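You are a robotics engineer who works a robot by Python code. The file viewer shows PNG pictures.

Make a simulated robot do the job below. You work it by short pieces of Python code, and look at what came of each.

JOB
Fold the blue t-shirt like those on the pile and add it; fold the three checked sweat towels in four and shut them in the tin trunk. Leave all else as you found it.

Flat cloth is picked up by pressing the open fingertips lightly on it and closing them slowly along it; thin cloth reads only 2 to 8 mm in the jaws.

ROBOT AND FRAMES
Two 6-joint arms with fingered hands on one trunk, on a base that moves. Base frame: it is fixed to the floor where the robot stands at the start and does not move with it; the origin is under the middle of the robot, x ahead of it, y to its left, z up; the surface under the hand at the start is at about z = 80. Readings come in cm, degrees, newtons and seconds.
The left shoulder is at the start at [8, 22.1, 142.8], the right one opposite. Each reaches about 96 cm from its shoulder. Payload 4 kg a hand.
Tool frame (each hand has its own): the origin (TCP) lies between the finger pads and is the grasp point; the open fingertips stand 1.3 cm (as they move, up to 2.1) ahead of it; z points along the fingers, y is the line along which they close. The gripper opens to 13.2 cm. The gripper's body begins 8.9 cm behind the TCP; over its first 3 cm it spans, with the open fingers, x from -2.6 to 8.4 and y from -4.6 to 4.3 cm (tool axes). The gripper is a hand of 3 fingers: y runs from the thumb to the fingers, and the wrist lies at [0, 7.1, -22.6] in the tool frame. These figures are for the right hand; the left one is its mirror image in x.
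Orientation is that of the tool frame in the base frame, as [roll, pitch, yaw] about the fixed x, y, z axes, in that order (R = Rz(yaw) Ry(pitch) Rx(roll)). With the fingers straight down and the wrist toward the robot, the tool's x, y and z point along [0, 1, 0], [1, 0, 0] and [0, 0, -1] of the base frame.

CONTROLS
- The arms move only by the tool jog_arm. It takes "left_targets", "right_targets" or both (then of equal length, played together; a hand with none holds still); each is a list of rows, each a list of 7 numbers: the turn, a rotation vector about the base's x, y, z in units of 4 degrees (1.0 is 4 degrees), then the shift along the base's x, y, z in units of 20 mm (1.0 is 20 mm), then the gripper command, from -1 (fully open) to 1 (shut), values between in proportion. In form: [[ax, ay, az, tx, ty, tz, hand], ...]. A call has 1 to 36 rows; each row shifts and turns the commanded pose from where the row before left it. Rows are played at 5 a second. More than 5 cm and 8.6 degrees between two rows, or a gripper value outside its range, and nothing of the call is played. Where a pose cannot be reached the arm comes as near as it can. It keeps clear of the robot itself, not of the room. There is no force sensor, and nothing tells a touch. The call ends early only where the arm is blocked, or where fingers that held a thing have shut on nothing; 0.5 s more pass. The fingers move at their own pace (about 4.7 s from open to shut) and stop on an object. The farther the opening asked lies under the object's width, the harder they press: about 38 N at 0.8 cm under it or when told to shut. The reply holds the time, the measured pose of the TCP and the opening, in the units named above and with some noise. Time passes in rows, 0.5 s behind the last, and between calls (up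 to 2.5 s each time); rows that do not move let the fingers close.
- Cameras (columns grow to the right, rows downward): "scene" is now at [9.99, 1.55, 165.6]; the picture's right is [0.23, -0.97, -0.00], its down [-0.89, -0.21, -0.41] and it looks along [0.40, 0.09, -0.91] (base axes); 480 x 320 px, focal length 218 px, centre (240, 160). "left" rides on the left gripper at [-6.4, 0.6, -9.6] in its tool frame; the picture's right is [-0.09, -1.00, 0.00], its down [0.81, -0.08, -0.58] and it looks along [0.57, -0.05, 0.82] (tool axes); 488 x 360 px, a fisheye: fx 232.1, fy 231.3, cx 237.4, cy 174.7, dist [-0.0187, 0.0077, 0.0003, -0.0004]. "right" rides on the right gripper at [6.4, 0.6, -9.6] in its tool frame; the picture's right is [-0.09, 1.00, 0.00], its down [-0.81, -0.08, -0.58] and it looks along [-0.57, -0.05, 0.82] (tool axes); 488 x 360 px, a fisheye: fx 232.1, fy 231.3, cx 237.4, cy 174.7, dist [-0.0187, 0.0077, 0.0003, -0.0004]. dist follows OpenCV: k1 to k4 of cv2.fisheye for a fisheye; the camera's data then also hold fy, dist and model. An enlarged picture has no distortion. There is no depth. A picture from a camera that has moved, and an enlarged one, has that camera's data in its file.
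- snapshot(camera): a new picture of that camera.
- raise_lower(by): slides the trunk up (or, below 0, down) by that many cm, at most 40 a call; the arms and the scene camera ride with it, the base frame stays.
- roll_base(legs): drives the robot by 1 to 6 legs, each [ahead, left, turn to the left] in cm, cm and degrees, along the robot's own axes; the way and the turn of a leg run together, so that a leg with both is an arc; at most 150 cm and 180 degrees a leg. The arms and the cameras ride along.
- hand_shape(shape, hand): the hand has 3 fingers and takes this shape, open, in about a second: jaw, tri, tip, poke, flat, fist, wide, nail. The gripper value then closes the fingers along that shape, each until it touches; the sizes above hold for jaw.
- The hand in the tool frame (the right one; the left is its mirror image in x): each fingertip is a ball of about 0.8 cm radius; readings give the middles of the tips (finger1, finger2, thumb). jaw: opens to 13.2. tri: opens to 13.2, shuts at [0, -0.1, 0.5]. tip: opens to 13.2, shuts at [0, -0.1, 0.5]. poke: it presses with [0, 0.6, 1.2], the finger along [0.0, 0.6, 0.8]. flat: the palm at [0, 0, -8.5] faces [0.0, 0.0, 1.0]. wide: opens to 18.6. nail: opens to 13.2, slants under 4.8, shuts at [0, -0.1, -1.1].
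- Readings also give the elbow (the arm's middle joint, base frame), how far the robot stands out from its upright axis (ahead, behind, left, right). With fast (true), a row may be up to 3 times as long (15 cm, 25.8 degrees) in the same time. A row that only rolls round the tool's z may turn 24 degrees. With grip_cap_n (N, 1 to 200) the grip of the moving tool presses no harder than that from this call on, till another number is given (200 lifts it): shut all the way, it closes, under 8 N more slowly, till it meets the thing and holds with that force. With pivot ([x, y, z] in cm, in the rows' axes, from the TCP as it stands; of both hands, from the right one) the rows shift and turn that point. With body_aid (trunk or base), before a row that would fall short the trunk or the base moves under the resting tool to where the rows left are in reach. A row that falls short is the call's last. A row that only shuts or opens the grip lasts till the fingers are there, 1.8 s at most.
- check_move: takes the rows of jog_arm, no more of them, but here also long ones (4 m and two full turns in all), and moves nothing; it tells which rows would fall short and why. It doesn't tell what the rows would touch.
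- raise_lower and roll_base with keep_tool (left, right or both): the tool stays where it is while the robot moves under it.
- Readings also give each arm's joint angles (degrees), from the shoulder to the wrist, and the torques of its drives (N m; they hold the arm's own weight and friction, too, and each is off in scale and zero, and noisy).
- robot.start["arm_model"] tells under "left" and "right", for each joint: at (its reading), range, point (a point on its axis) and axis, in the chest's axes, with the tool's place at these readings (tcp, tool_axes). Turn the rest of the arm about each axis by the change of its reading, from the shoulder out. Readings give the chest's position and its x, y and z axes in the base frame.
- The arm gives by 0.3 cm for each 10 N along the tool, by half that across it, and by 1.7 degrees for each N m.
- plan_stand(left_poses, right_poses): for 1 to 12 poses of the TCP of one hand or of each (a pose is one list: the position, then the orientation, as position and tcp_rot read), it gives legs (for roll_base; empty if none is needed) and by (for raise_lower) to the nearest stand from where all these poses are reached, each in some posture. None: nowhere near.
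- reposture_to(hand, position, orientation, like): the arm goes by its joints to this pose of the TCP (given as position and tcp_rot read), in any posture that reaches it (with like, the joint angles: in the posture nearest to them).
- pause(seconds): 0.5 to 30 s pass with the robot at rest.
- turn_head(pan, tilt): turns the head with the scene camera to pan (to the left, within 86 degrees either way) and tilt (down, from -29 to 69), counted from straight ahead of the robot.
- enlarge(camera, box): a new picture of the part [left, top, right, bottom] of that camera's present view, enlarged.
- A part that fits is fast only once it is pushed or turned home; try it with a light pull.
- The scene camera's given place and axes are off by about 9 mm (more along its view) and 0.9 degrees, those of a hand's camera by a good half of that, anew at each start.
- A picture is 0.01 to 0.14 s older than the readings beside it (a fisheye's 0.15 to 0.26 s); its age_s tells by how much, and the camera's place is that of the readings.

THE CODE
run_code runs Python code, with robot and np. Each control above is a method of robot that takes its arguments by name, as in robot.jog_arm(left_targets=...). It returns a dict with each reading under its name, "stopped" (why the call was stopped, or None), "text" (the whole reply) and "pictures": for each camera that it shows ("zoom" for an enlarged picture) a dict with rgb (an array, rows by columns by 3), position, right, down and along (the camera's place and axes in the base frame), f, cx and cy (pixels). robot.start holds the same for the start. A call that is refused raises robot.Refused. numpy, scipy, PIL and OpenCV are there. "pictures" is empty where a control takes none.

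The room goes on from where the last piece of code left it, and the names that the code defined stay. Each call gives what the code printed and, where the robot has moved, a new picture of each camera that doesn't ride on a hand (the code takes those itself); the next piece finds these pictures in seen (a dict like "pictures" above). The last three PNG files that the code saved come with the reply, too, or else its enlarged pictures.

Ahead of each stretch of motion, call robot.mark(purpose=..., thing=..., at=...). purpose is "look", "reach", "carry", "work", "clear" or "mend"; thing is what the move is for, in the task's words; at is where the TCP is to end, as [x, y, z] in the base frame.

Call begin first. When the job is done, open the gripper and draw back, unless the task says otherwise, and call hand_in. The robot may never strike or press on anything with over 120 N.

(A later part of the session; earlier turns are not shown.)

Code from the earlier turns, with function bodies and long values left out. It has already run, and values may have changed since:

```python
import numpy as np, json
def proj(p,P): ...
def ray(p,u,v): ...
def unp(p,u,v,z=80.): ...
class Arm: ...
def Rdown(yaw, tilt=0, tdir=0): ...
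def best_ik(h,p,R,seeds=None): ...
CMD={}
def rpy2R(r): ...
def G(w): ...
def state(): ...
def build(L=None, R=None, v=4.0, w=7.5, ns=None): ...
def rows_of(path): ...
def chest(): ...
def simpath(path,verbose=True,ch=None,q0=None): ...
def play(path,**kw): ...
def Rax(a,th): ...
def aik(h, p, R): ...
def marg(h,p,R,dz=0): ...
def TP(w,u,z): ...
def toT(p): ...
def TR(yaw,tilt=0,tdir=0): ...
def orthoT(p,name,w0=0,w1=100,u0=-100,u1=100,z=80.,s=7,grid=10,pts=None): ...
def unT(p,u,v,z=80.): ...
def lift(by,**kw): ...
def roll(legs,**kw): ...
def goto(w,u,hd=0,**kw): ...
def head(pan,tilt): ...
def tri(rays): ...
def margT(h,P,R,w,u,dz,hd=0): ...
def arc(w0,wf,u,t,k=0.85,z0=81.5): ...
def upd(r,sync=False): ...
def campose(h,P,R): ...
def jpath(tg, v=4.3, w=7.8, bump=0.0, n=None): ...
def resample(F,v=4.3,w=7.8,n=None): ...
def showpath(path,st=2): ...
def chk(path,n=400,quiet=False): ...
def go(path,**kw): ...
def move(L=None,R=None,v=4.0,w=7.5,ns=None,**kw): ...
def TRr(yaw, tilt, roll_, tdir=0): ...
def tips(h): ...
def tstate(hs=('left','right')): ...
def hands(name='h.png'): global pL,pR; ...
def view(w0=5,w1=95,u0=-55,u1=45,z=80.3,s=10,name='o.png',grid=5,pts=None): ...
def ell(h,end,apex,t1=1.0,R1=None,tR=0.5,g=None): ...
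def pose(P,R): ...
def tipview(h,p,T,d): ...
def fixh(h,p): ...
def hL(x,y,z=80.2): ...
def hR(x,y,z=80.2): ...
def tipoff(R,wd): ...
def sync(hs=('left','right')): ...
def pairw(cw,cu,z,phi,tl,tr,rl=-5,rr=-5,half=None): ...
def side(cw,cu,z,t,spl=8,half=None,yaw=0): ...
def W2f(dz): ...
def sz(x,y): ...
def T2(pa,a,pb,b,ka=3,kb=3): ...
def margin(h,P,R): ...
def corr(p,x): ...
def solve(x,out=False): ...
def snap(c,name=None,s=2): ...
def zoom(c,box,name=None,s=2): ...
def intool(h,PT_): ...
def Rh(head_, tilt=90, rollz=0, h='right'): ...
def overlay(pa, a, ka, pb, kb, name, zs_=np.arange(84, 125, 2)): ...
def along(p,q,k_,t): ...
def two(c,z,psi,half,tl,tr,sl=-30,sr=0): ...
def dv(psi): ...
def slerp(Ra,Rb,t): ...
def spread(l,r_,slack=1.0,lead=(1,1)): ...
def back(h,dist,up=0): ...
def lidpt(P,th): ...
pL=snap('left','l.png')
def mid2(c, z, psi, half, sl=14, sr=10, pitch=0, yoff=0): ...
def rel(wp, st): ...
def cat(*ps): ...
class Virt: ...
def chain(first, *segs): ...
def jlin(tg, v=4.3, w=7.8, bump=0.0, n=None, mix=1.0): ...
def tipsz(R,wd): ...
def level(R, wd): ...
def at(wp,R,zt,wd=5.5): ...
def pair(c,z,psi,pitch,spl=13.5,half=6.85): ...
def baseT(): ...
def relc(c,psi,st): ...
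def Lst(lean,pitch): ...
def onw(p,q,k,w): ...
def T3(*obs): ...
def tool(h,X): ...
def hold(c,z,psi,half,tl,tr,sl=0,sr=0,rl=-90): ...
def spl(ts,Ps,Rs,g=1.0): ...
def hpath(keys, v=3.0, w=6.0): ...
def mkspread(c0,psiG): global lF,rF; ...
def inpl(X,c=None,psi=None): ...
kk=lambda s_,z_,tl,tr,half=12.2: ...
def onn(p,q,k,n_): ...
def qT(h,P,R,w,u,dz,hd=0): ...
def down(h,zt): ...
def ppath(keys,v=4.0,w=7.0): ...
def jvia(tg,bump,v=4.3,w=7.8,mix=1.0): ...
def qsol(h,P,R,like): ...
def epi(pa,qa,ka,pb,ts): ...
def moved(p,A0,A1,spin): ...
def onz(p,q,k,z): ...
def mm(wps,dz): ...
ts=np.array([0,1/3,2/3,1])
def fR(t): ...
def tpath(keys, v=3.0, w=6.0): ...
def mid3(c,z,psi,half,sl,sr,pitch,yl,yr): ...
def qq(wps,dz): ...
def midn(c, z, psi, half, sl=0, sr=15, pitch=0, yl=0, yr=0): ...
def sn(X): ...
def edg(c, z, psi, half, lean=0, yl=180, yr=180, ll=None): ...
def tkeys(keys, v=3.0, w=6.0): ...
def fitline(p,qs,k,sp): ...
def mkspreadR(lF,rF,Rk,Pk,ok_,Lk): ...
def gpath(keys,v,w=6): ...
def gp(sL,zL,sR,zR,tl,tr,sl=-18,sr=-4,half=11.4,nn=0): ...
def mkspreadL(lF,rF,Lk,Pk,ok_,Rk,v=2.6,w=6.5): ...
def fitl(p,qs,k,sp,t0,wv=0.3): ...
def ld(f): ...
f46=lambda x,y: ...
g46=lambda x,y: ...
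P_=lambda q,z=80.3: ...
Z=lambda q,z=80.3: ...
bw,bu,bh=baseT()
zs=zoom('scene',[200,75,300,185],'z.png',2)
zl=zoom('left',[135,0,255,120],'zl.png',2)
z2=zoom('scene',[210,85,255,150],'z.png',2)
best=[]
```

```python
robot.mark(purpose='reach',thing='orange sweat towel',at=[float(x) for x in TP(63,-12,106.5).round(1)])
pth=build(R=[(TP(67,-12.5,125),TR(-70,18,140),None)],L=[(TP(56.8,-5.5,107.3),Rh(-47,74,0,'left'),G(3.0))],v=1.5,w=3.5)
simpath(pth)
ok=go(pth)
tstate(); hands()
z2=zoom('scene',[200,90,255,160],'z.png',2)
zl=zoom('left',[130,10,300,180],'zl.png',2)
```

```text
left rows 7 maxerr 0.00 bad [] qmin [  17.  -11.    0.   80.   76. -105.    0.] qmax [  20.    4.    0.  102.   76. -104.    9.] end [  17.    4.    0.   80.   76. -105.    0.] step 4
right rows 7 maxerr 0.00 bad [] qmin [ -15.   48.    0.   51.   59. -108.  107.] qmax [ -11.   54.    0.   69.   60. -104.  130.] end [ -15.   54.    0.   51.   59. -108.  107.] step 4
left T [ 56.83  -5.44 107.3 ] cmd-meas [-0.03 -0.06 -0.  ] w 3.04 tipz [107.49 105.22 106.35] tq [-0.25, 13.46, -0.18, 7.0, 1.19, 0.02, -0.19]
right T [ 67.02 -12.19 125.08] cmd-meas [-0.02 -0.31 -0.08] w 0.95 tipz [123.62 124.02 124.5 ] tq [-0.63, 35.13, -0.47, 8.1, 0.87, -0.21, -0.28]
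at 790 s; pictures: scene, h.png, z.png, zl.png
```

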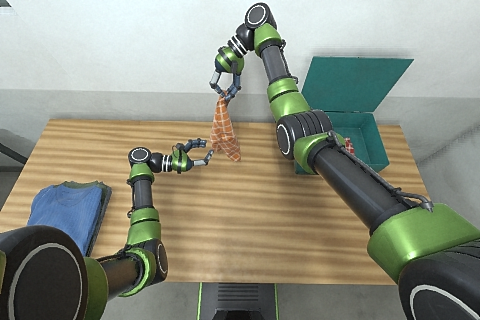

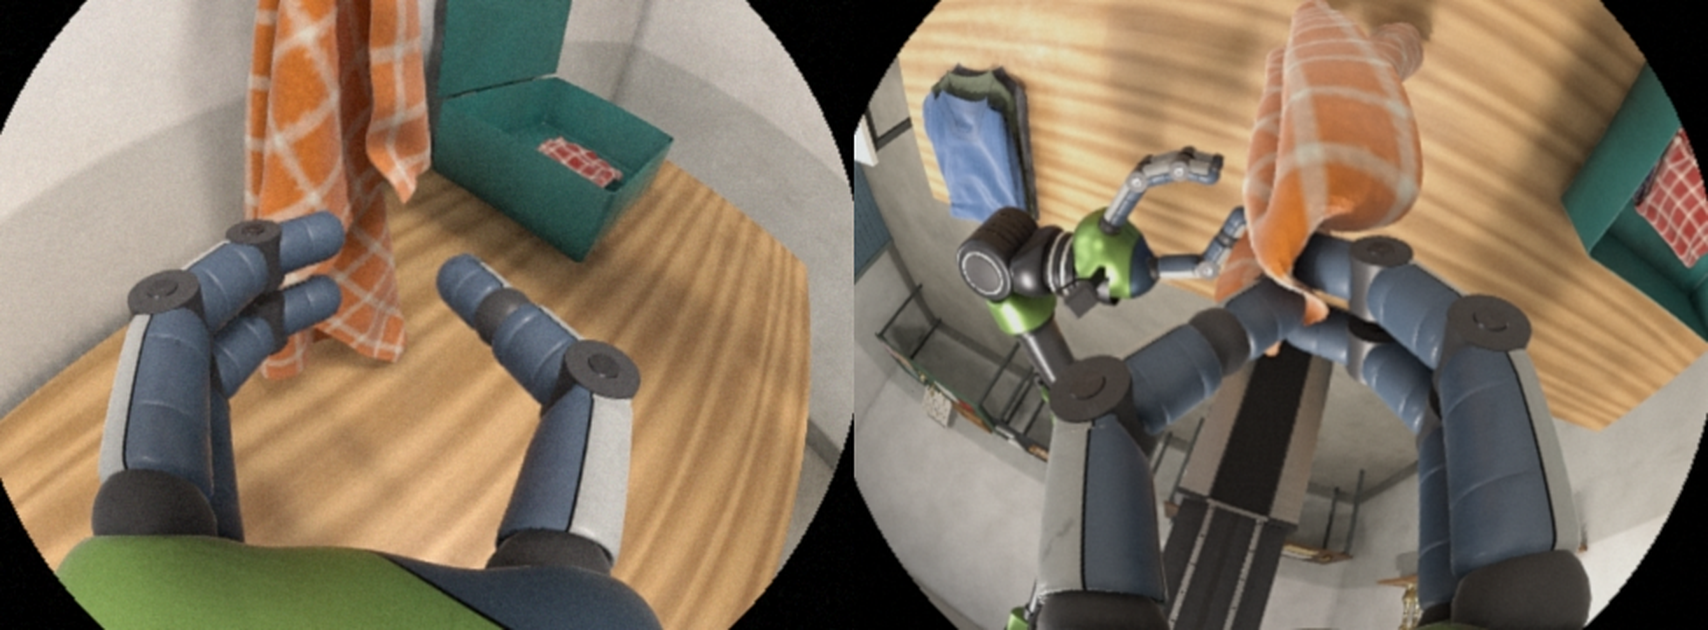

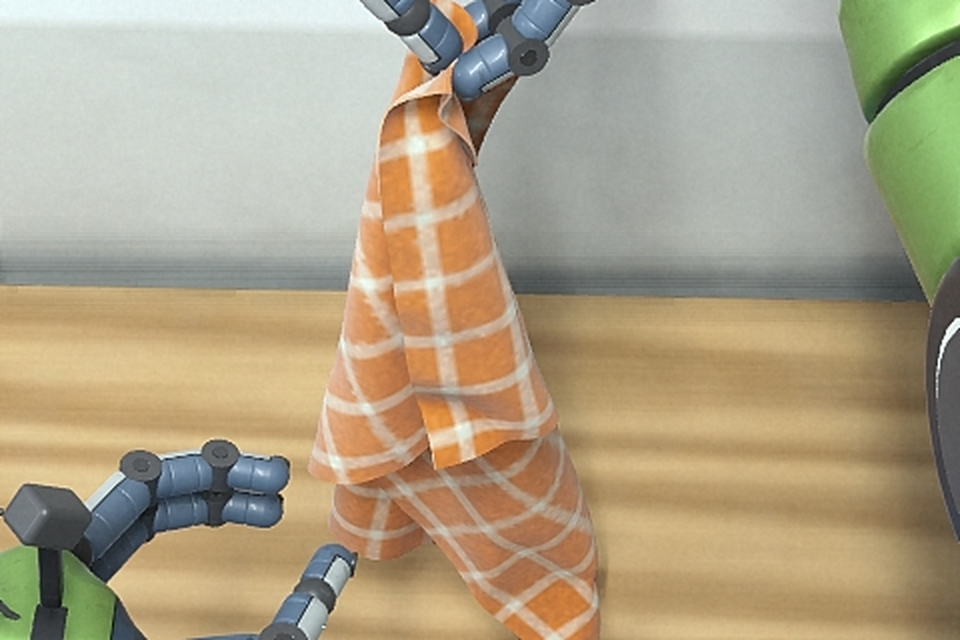

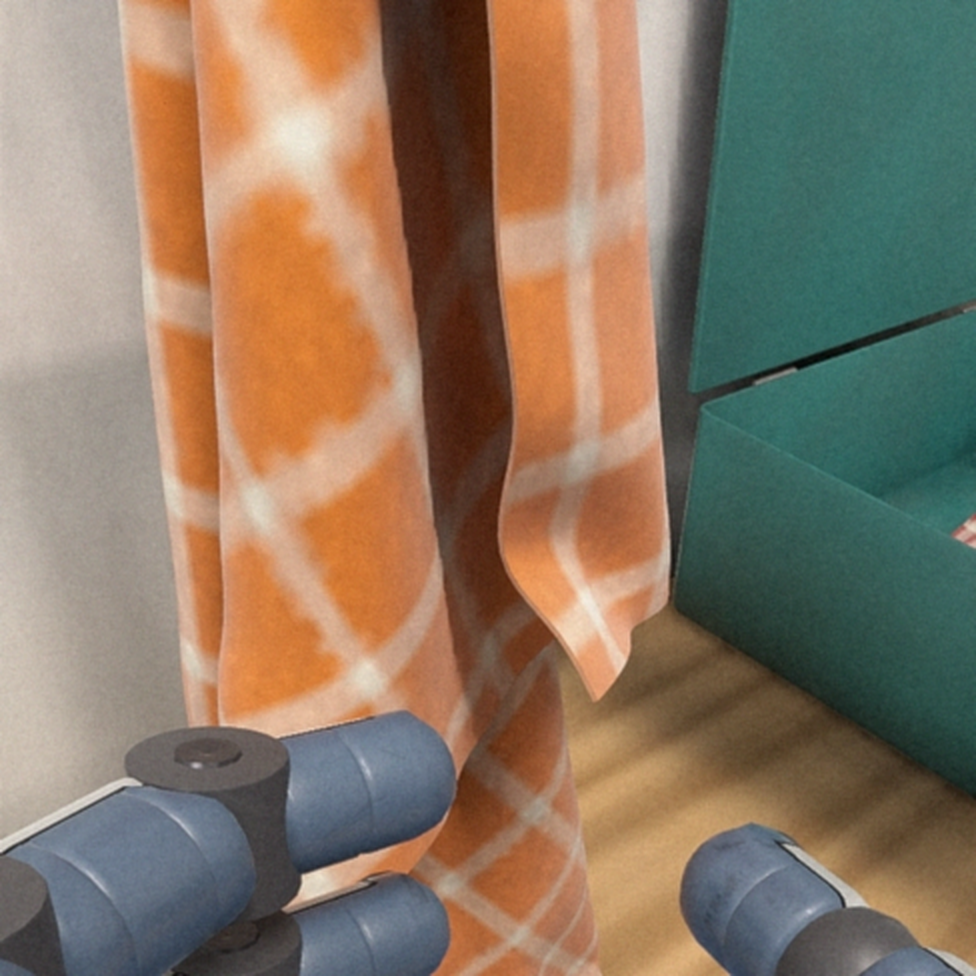

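```python
for nm,a,b in [('tip',(597,700),(435,470)),('x1',(588,605),(462,437)),('x2',(580,460),(452,395)),('x3',(578,238),(443,340)),('hem1',(557,632),(427,443)),('hem2',(503,495),(415,392)),('hem3',(498,252),(405,340)),('pl1',(365,680),(335,465)),('pl2',(402,385),(368,410)),('pl3',(295,145),(345,350))]:
    X,e=T3((zl,a,2),(z2,b,2)); print(nm,X,e,tool('left',X))
```

```text
tip [ 61.6 -11.1 104.8] [0.02, 0.02] [ 0.4 -0.4  7.8]
x1 [ 63.  -12.2 105.6] [0.11, 0.11] [-0.9 -0.1  9.3]
x2 [ 63.2 -11.9 108.5] [0.08, 0.08] [-3.7  0.3  8.4]
x3 [ 63.5 -11.7 111.9] [0.05, 0.05] [-6.9  0.6  7.5]
hem1 [ 62.4 -10.7 106. ] [0.08, 0.08] [-0.9  0.5  7.7]
hem2 [ 63.4 -10.3 108.3] [0.05, 0.05] [-3.2  1.5  7.4]
hem3 [ 63.4 -10.1 111.9] [0.03, 0.03] [-6.6  1.6  6.3]
pl1 [ 61.3  -6.5 106.8] [0.82, 0.82] [-0.6  2.5  3.8]
pl2 [ 61.7  -8.1 110.6] [0.93, 0.93] [-4.6  1.7  4.2]
pl3 [ 62.6  -7.3 113.2] [0.71, 0.71] [-7.1  3.   3.5]
at 790 s; pictures: none, as the robot has not moved
```

```python
Rl=CMD['left'][1]; P0=CMD['left'][0].copy()
robot.mark(purpose='reach',thing='orange sweat towel',at=[float(x) for x in (P0+Rl@[-2.1,0.6,8.4]).round(1)])
ok=move(L=[(P0+Rl@[-2.0,0.85,5.2],None,G(2.9)),(P0+Rl@[-2.1,0.85,7.4],None,None),(P0+Rl@[-2.1,0.6,8.4],None,None)],v=[1.6,0.8,0.6])
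tstate(('left',)); hands()
z2=zoom('scene',[200,100,255,165],'z.png',2)
zl=zoom('left',[140,70,310,240],'zl.png',2)
```

```text
left T [ 63.22 -11.33 107.02] cmd-meas [-0.08 -0.09 -0.02] w 3.08 tipz [107.21 104.94 106.07] tq [-0.22, 17.19, -0.64, 7.05, 1.26, -0.07, -0.21]
at 793 s; pictures: scene, h.png, z.png, zl.png
```

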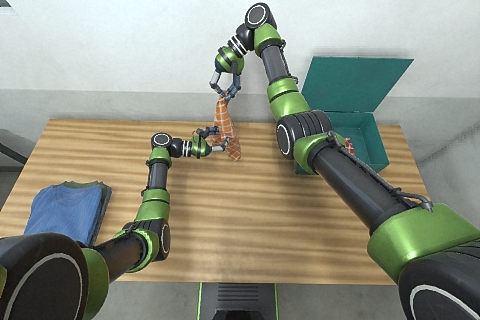

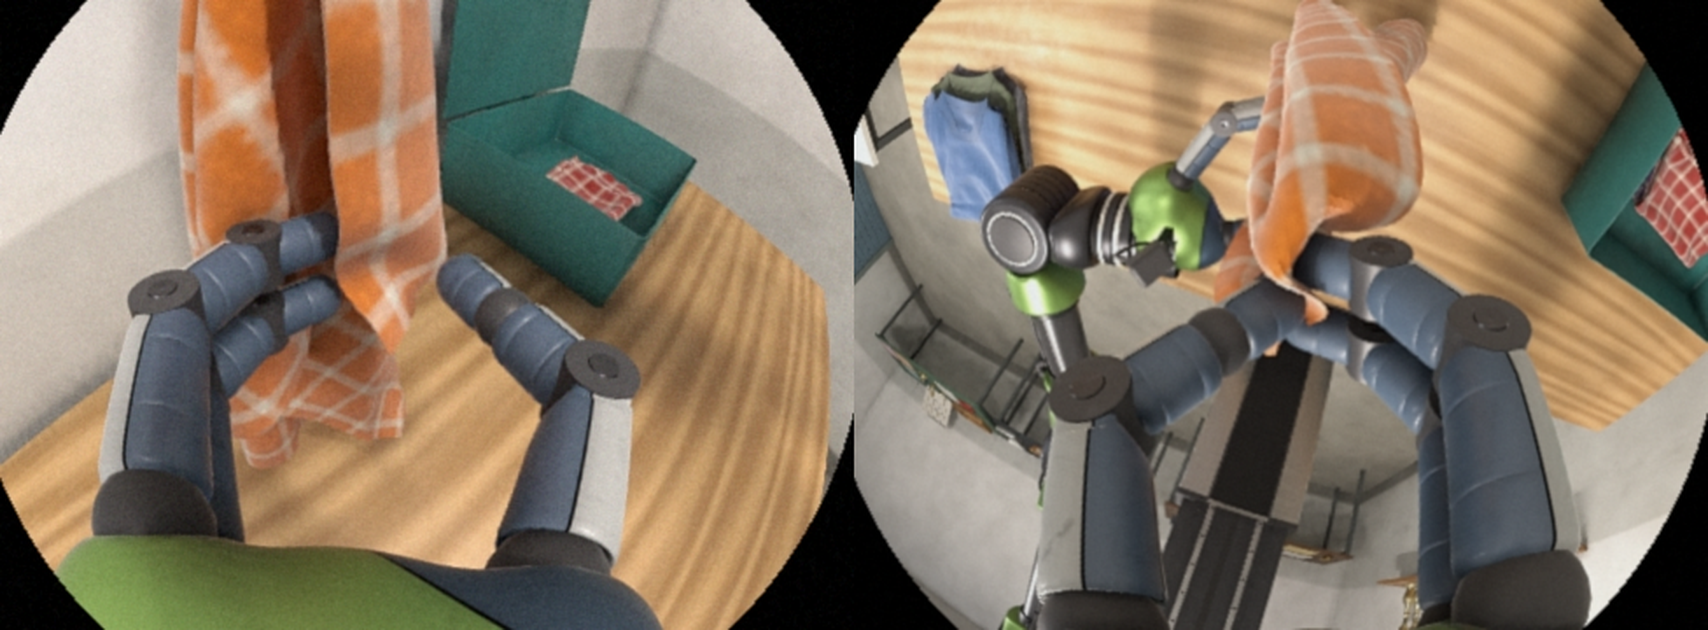

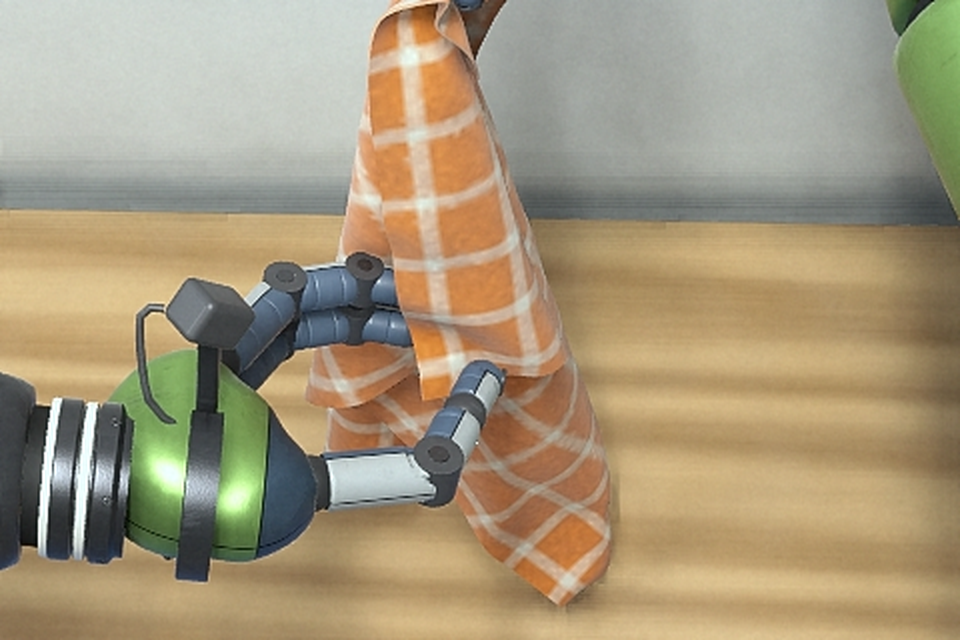

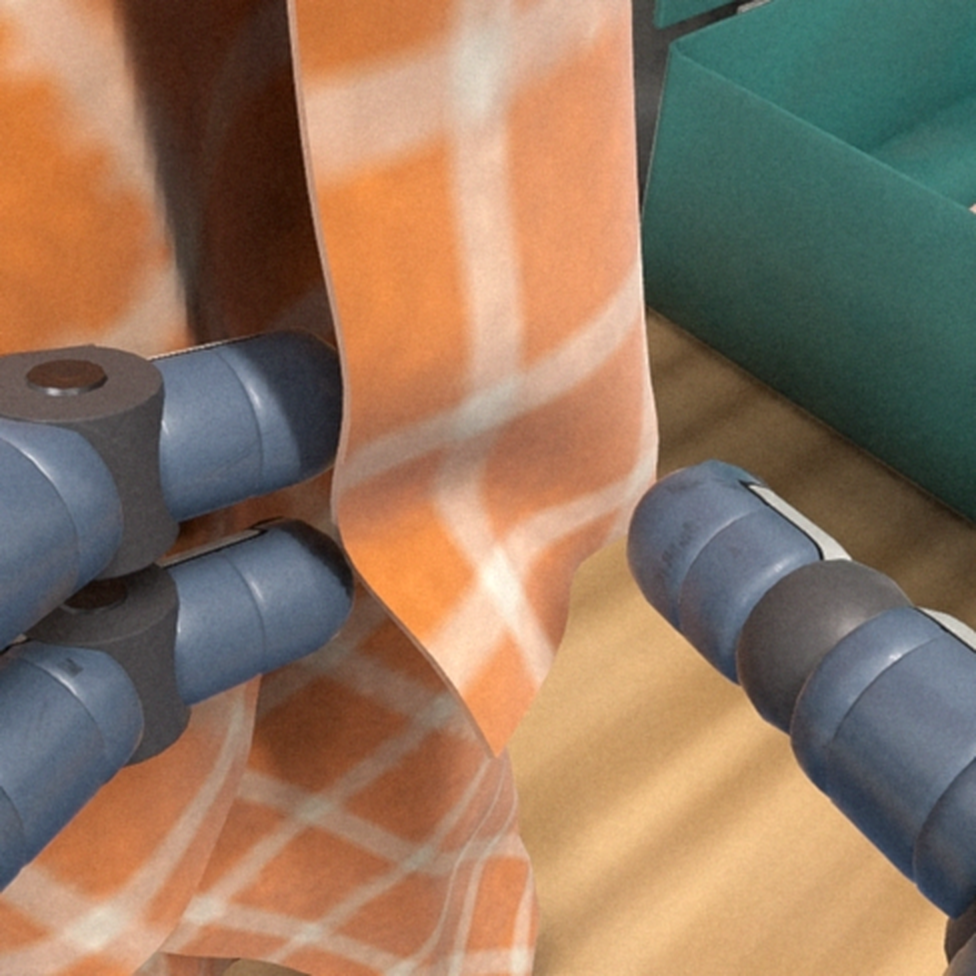

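```python
ok=move(L=[(CMD['left'][0]+Rl@[0,0,0.3],None,G(0.6)),(None,None,1.0)],ns=[6,3])
tstate(); hands()
z2=zoom('scene',[200,100,255,165],'z.png',2)
```

```text
left T [ 63.42 -11.55 106.95] cmd-meas [-0.08 -0.08 -0.03] w 0.34 tipz [107.24 104.96 106.14] tq [0.2, 17.8, -0.18, 6.73, 1.31, -0.14, -0.2]
right T [ 67.07 -12.2  125.07] cmd-meas [-0.07 -0.3  -0.07] w 0.95 tipz [123.61 124.01 124.49] tq [-1.05, 34.37, -0.06, 9.75, 0.91, -0.01, -0.11]
at 796 s; pictures: scene, h.png, z.png
```

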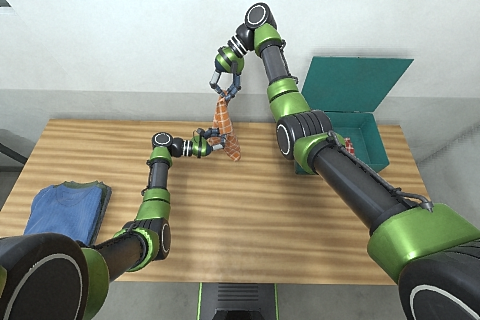

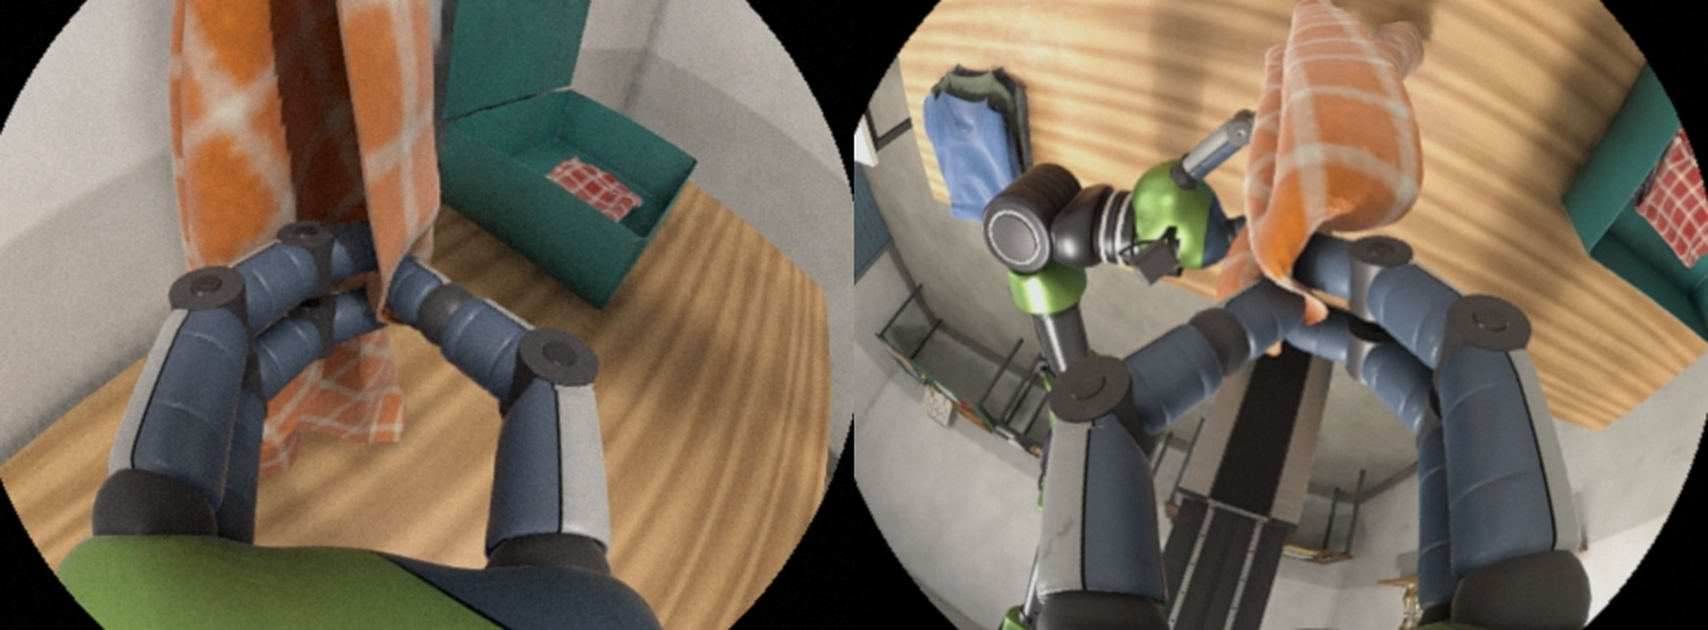

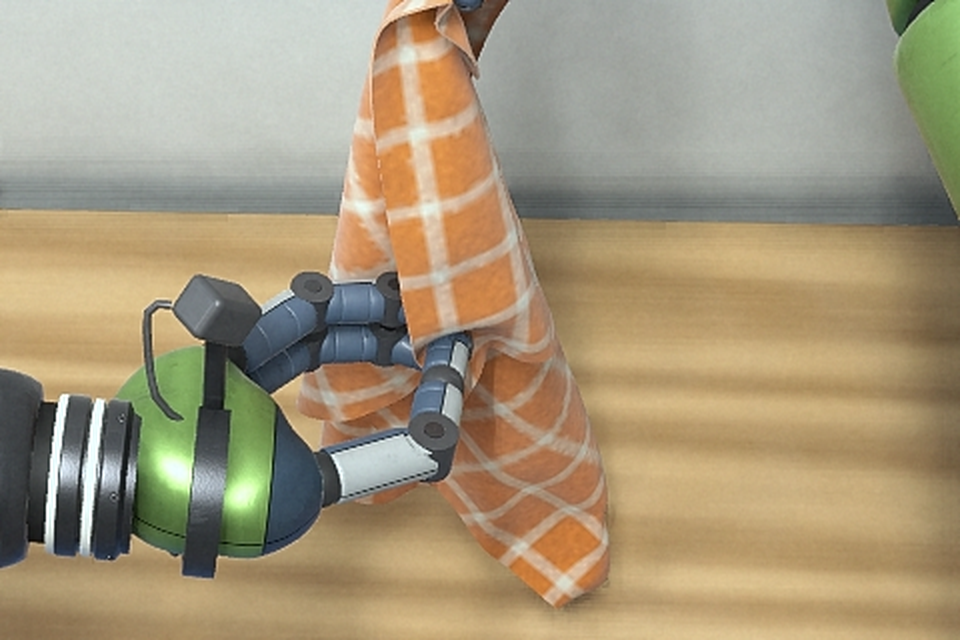

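```python
Lw=[(TP(64.5,-5.5,114),Rh(-22,74,22,'left'),None),(TP(65,-3,122),Rh(-2,71,55,'left'),None),(TP(65.5,-3,128),Rh(12,68,85,'left'),None)]
Rw=[(TP(69.5,-15.5,127),TR(-75,8,90),None),(TP(71,-18.5,126.5),TR(-80,15,10),None),(TP(71.5,-18.5,124),TR(-85,25,5),None)]
for a,b in zip(Lw,Rw): print(mm((a,b),15.4),qq((a,b),15.4),np.linalg.norm(a[0]-b[0]).round(1))
F={'left':spl(ts,[CMD['left'][0]]+[x[0] for x in Lw],[CMD['left'][1]]+[x[1] for x in Lw]),'right':spl(ts,[CMD['right'][0]]+[x[0] for x in Rw],[CMD['right'][1]]+[x[1] for x in Rw])}
pth=resample(F,2.4,6.5)
print([np.linalg.norm(a[0]-b[0]).round(1) for a,b in zip(pth['left'],pth['right'])]); simpath(pth); print(chk(pth))
```

```text
[36, 9] [(8, 100, 61, -79, 10), (-14, 68, 51, -106, 109)] 17.1
[28, 14] [(-2, 119, 22, -84, 25), (-14, 83, 40, -101, 106)] 17.2
[9, 25] [(-14, 122, -9, -106, 24), (-15, 91, 35, -90, 103)] 17.1
[np.float64(18.0), np.float64(17.7), np.float64(17.5), np.float64(17.3), np.float64(17.0), np.float64(16.9), np.float64(17.0), np.float64(17.2), np.float64(17.3), np.float64(17.1), np.float64(16.9), np.float64(16.8), np.float64(16.9), np.float64(17.1)]
left rows 14 maxerr 0.00 bad [] qmin [ -14.   -1.    0.   77.   -9. -106.    3.] qmax [  9.  12.   0. 122.  74. -77.  27.] end [ -14.   12.    0.  121.   -9. -106.   24.] step 8
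right rows 14 maxerr 0.00 bad [] qmin [ -15.   33.    0.   56.   35. -108.  103.] qmax [-13.  53.   0.  90.  57. -91. 109.] end [-15.  33.   0.  90.  35. -91. 103.] step 4
every row is in reach
True
at 796 s; pictures: scene
```

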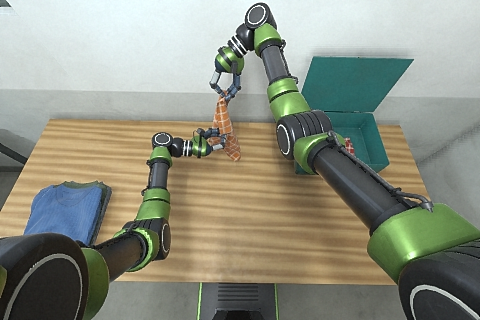

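```python
robot.mark(purpose='work',thing='orange sweat towel',at=[float(x) for x in Lw[-1][0].round(1)])
ok=go(pth)
tstate(); hands()
zs=zoom('scene',[170,50,300,170],'z.png',2)
```

```text
left T [ 65.53  -2.97 128.05] cmd-meas [-0.03 -0.03 -0.05] w 0.34 tipz [127.53 127.42 126.99] tq [-0.47, 17.69, -0.67, 6.11, -0.19, 0.55, -0.06]
right T [ 71.56 -18.27 124.08] cmd-meas [-0.06 -0.23 -0.08] w 0.95 tipz [123.54 122.47 123.4 ] tq [-0.34, 29.12, 0.09, 8.84, 0.38, 0.2, -0.27]
at 801 s; pictures: scene, h.png, z.png
```

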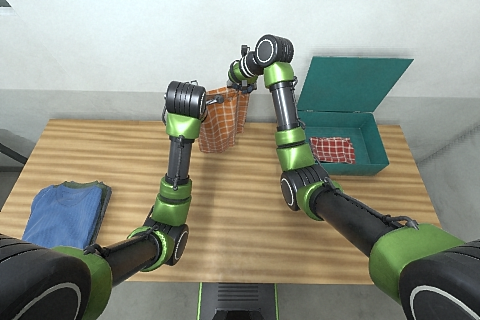

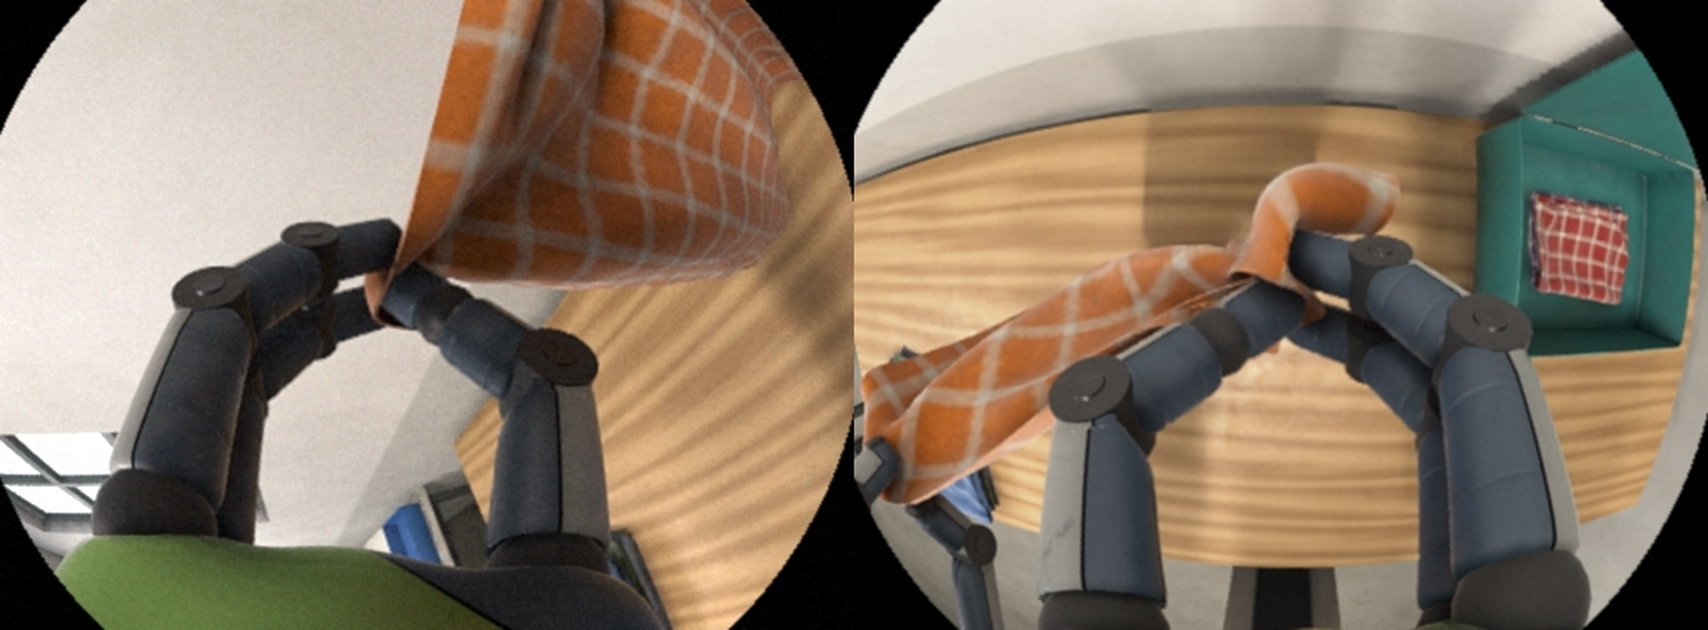

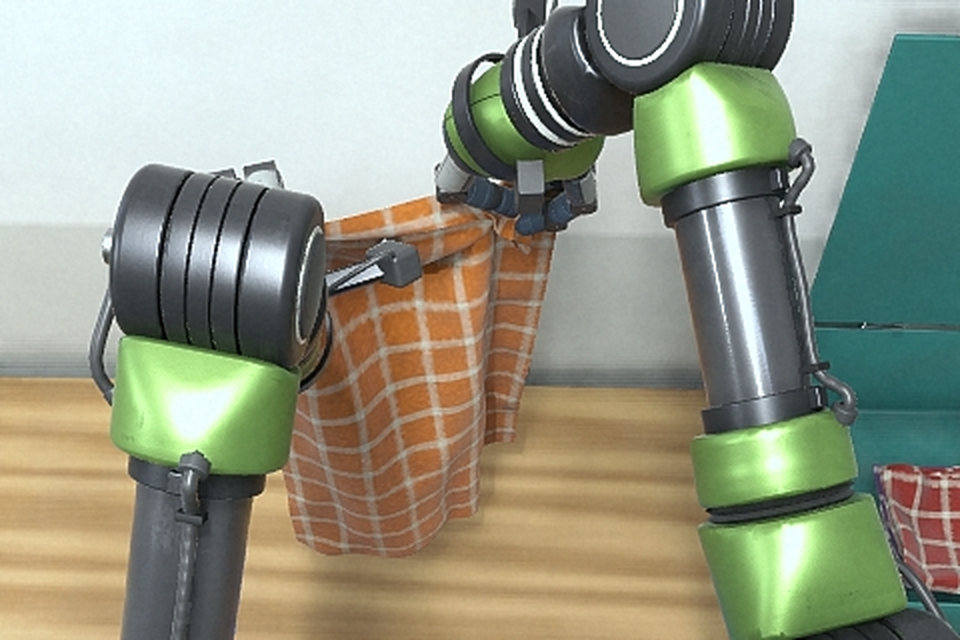

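```python
robot.mark(purpose='work',thing='orange sweat towel',at=[float(x) for x in TP(58.5,-5,122).round(1)])
ok=move(L=[(TP(58.5,-5,122),Rh(18,68,85,'left'),None)],R=[(TP(64,-19.5,115),None,None)],v=2.0)
robot.mark(purpose='clear',thing='orange sweat towel',at=[float(x) for x in TP(61,-25,116).round(1)])
ok=move(R=[(None,None,G(3.0)),(TP(62,-24,116.5),None,G(3.0))],ns=[5,2])
tstate(); hands()
zs=zoom('scene',[180,80,290,190],'z.png',2)
```

```text
left T [ 58.6   -5.01 122.02] cmd-meas [-0.1   0.01 -0.02] w 0.34 tipz [121.51 121.37 120.96] tq [-0.54, 11.99, 0.4, 6.64, -0.35, 0.57, -0.1]
right T [ 62.03 -23.82 116.54] cmd-meas [-0.03 -0.18 -0.04] w 2.7 tipz [115.76 114.63 115.27] tq [-0.08, 21.33, 0.55, 8.89, 0.38, 0.24, -0.19]
at 807 s; pictures: scene, h.png, z.png
```

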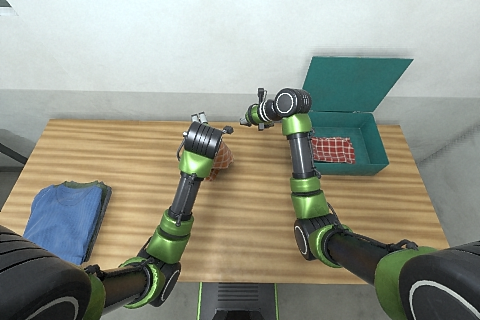

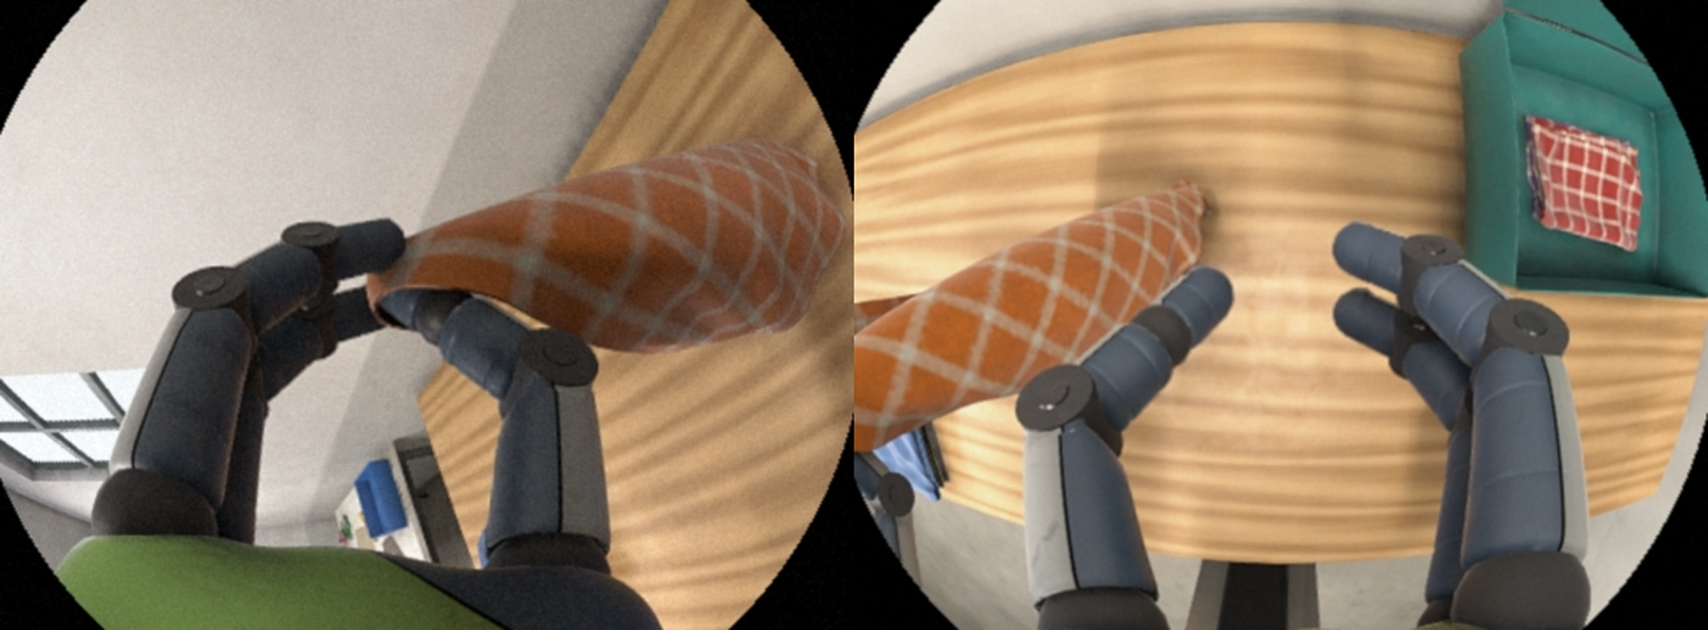

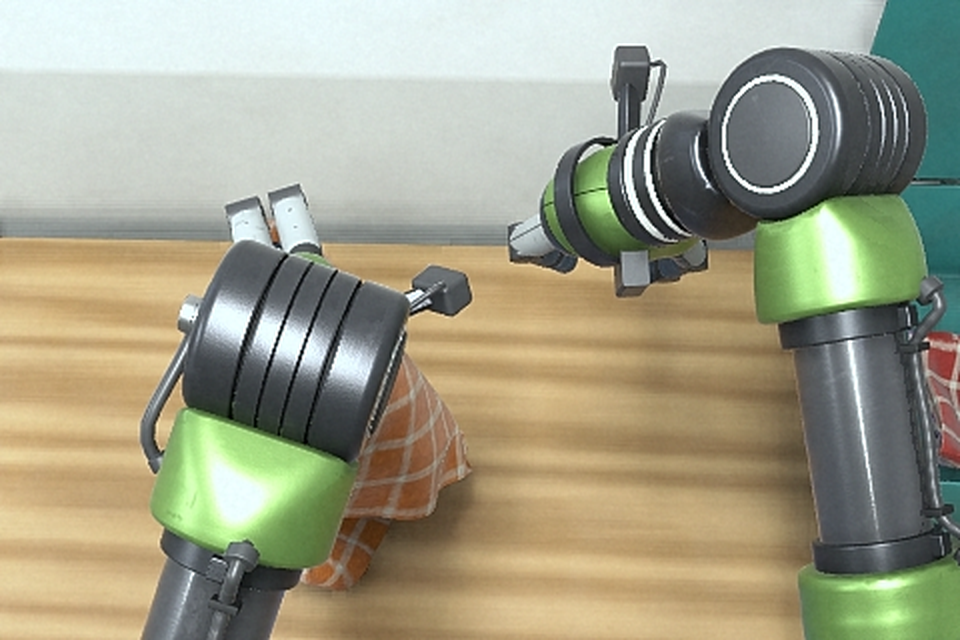

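```python
Lw=[(TP(65,-4,128.5),Rh(34,62,48,'left'),None),(TP(69.5,-3,128),Rh(48,56,12,'left'),None),(TP(62,-7.5,121.5),Rh(52,54,0,'left'),None)]
for a in Lw: print(round(margT('left',a[0],a[1],bw,bu,15.4)))
fL=spl(ts,[CMD['left'][0]]+[x[0] for x in Lw],[CMD['left'][1]]+[x[1] for x in Lw])
pr=jlin({'right':(TP(47,-19,101),Rh(32,84),G(2.8))},n=20)
N=len(pr['right']); pl=resample({'left':fL},2.2,6.5,n=N)
if len(pl['left'])!=N: pr=jlin({'right':(TP(47,-19,101),Rh(32,84),G(2.8))},n=len(pl['left']))
pth={'left':pl['left'],'right':pr['right']}
showpath(pth,2); simpath(pth); print(chk(pth))
```

```text
19
37
23
left [[61, -5, 125], [62, -4, 127], [64, -4, 128], [65, -4, 128], [67, -4, 128], [68, -3, 128], [69, -3, 128], [68, -4, 126], [65, -6, 124], [62, -7, 121]]
right [[61, -24, 115], [60, -23, 114], [58, -23, 113], [57, -22, 111], [56, -22, 110], [54, -21, 108], [52, -21, 107], [51, -20, 105], [49, -20, 103], [47, -19, 101]]
left rows 20 maxerr 0.00 bad [] qmin [ -31.    2.    0.  108.  -35. -101.   42.] qmax [-19.  19.   0. 124.  -5. -65. 149.] end [-31.   8.   0. 110. -35. -65. 149.] step 7
right rows 20 maxerr 0.00 bad [] qmin [-11. -17.   0.  82.  39. -90. -22.] qmax [ -1.  12.   0. 108.  99. -61.  95.] end [-11. -17.   0.  82.  99. -61. -22.] step 8
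every row is in reach
True
at 810 s; pictures: scene
```

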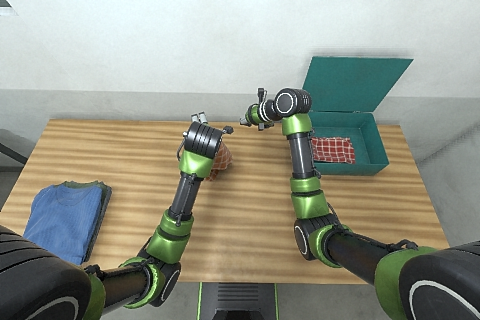

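```python
robot.mark(purpose='reach',thing='orange sweat towel',at=[float(x) for x in TP(58,-9,101).round(1)])
ok=go(pth)
tstate(); hands()
zs=zoom('scene',[185,90,275,190],'z.png',2)
zr=zoom('right',[140,0,340,200],'zr.png',2)
```

```text
left T [ 62.03  -7.55 121.52] cmd-meas [-0.03  0.05 -0.02] w 0.3 tipz [121.59 119.59 120.75] tq [0.01, 16.5, -0.08, 7.31, -0.47, 0.56, -0.24]
right T [ 46.98 -18.82 101.12] cmd-meas [ 0.02 -0.18 -0.12] w 2.62 tipz [101.48  99.07 100.26] tq [-0.37, 4.11, -0.24, 8.84, 0.89, -0.45, -0.2]
at 817 s; pictures: scene, h.png, z.png, zr.png
```

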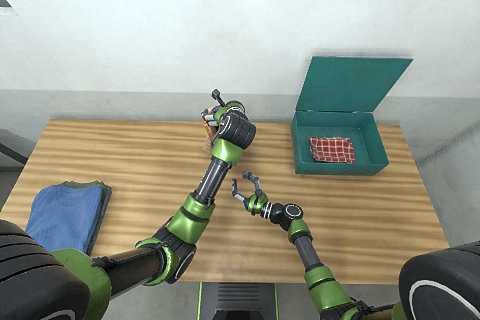

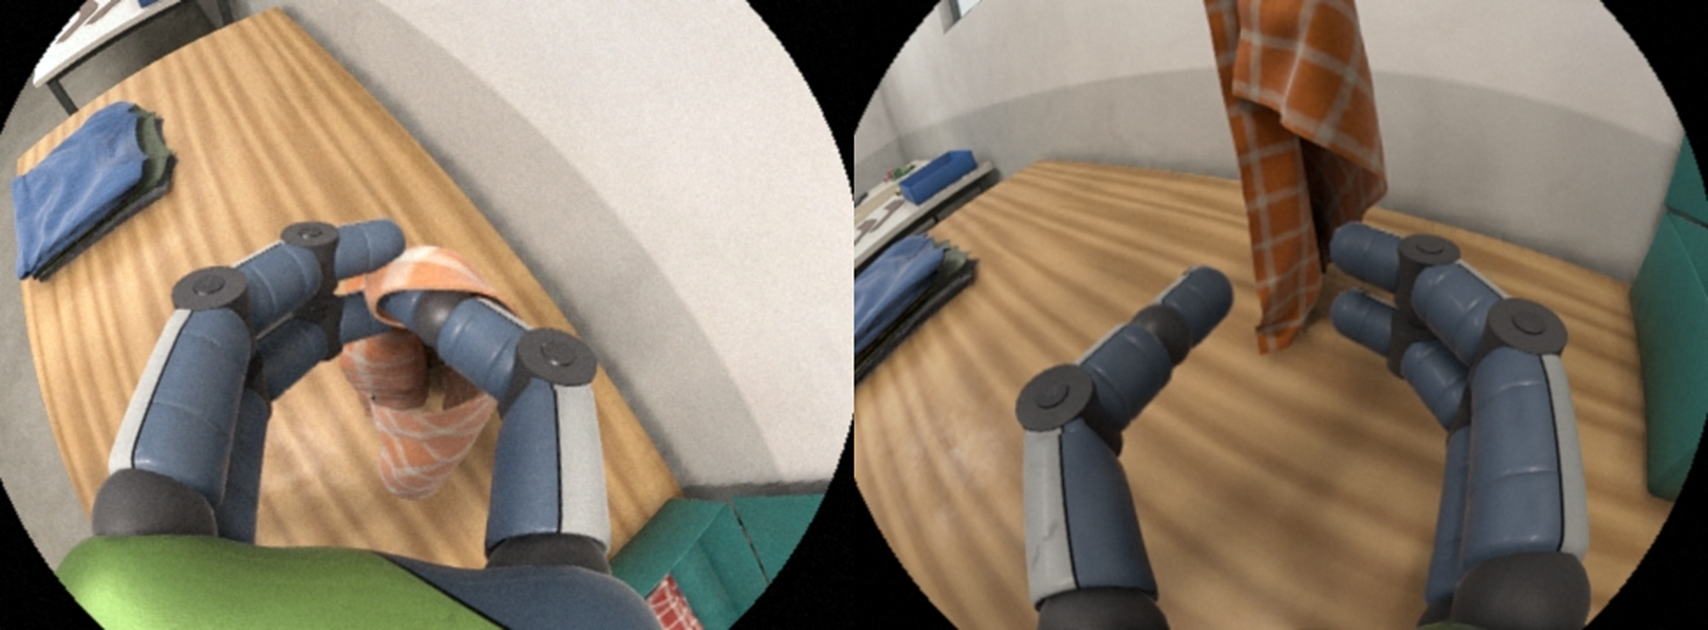

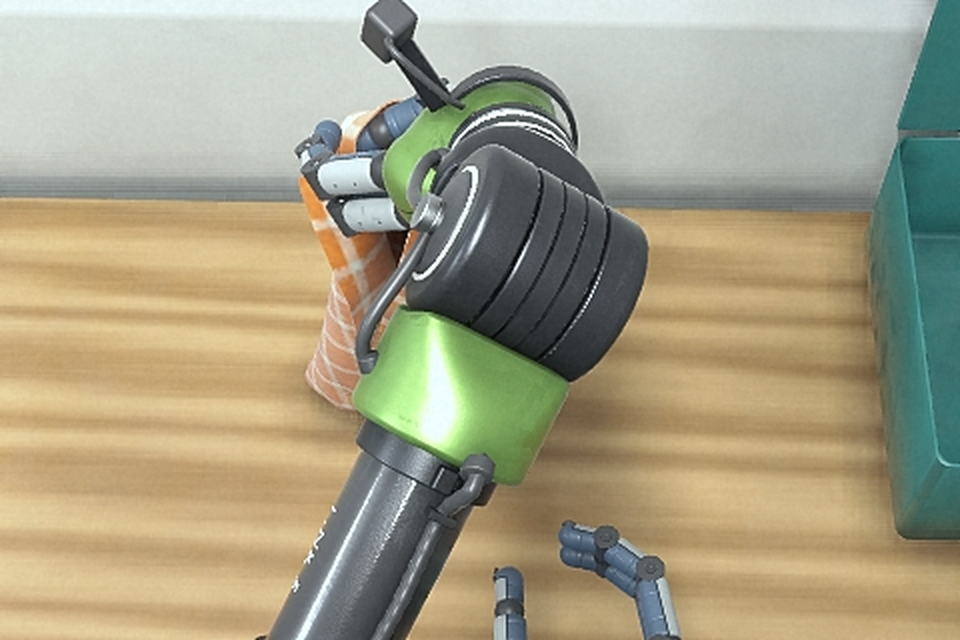

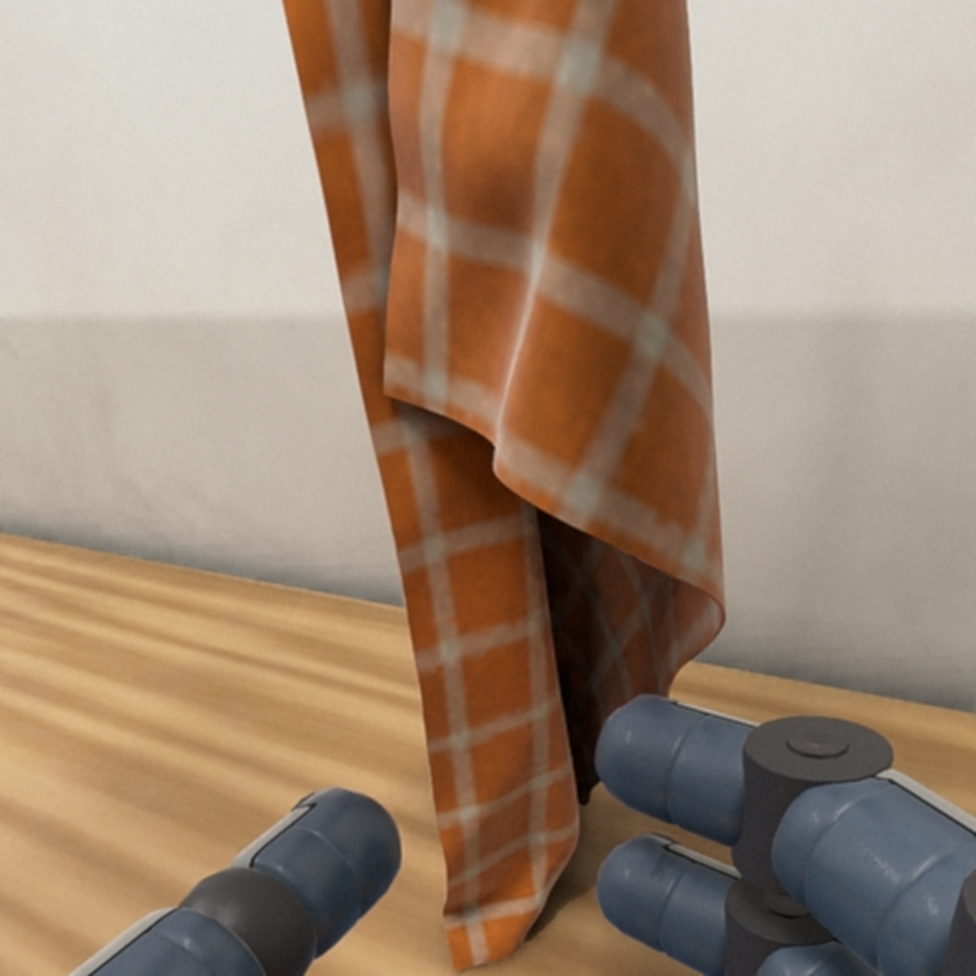

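```python
zl=zoom('left',[185,180,305,300],'zl.png',2)
zr2=zoom('right',[170,0,330,110],'zr.png',2)
qs=[(447,30),(437,228),(434,385)]
print([x.round(1) for x in fitl(zr,qs,2,[3.5,3.5],[22,22,22],wv=0.05)])
qs=[(580,68),(537,272),(500,452)]
print([x.round(1) for x in fitl(zr,qs,2,[3.5,3.5],[22,22,22],wv=0.05)])
qs=[(690,160),(650,337),(580,495)]
print([x.round(1) for x in fitl(zr,qs,2,[3.5,3.5],[22,22,22],wv=0.05)])
```

```text
[array([ 61.3,  -9.6, 110.9]), array([ 61. ,  -9.1, 107.4]), array([ 60.9,  -8.6, 104. ])]
[array([ 59.7, -13.7, 109.8]), array([ 58.1, -13.5, 106.8]), array([ 57.3, -12.8, 103.4])]
[array([ 61.4, -15.5, 108.2]), array([ 59.4, -15.6, 105.4]), array([ 58.4, -14.4, 102.3])]
at 817 s; pictures: zl.png, zr.png
```

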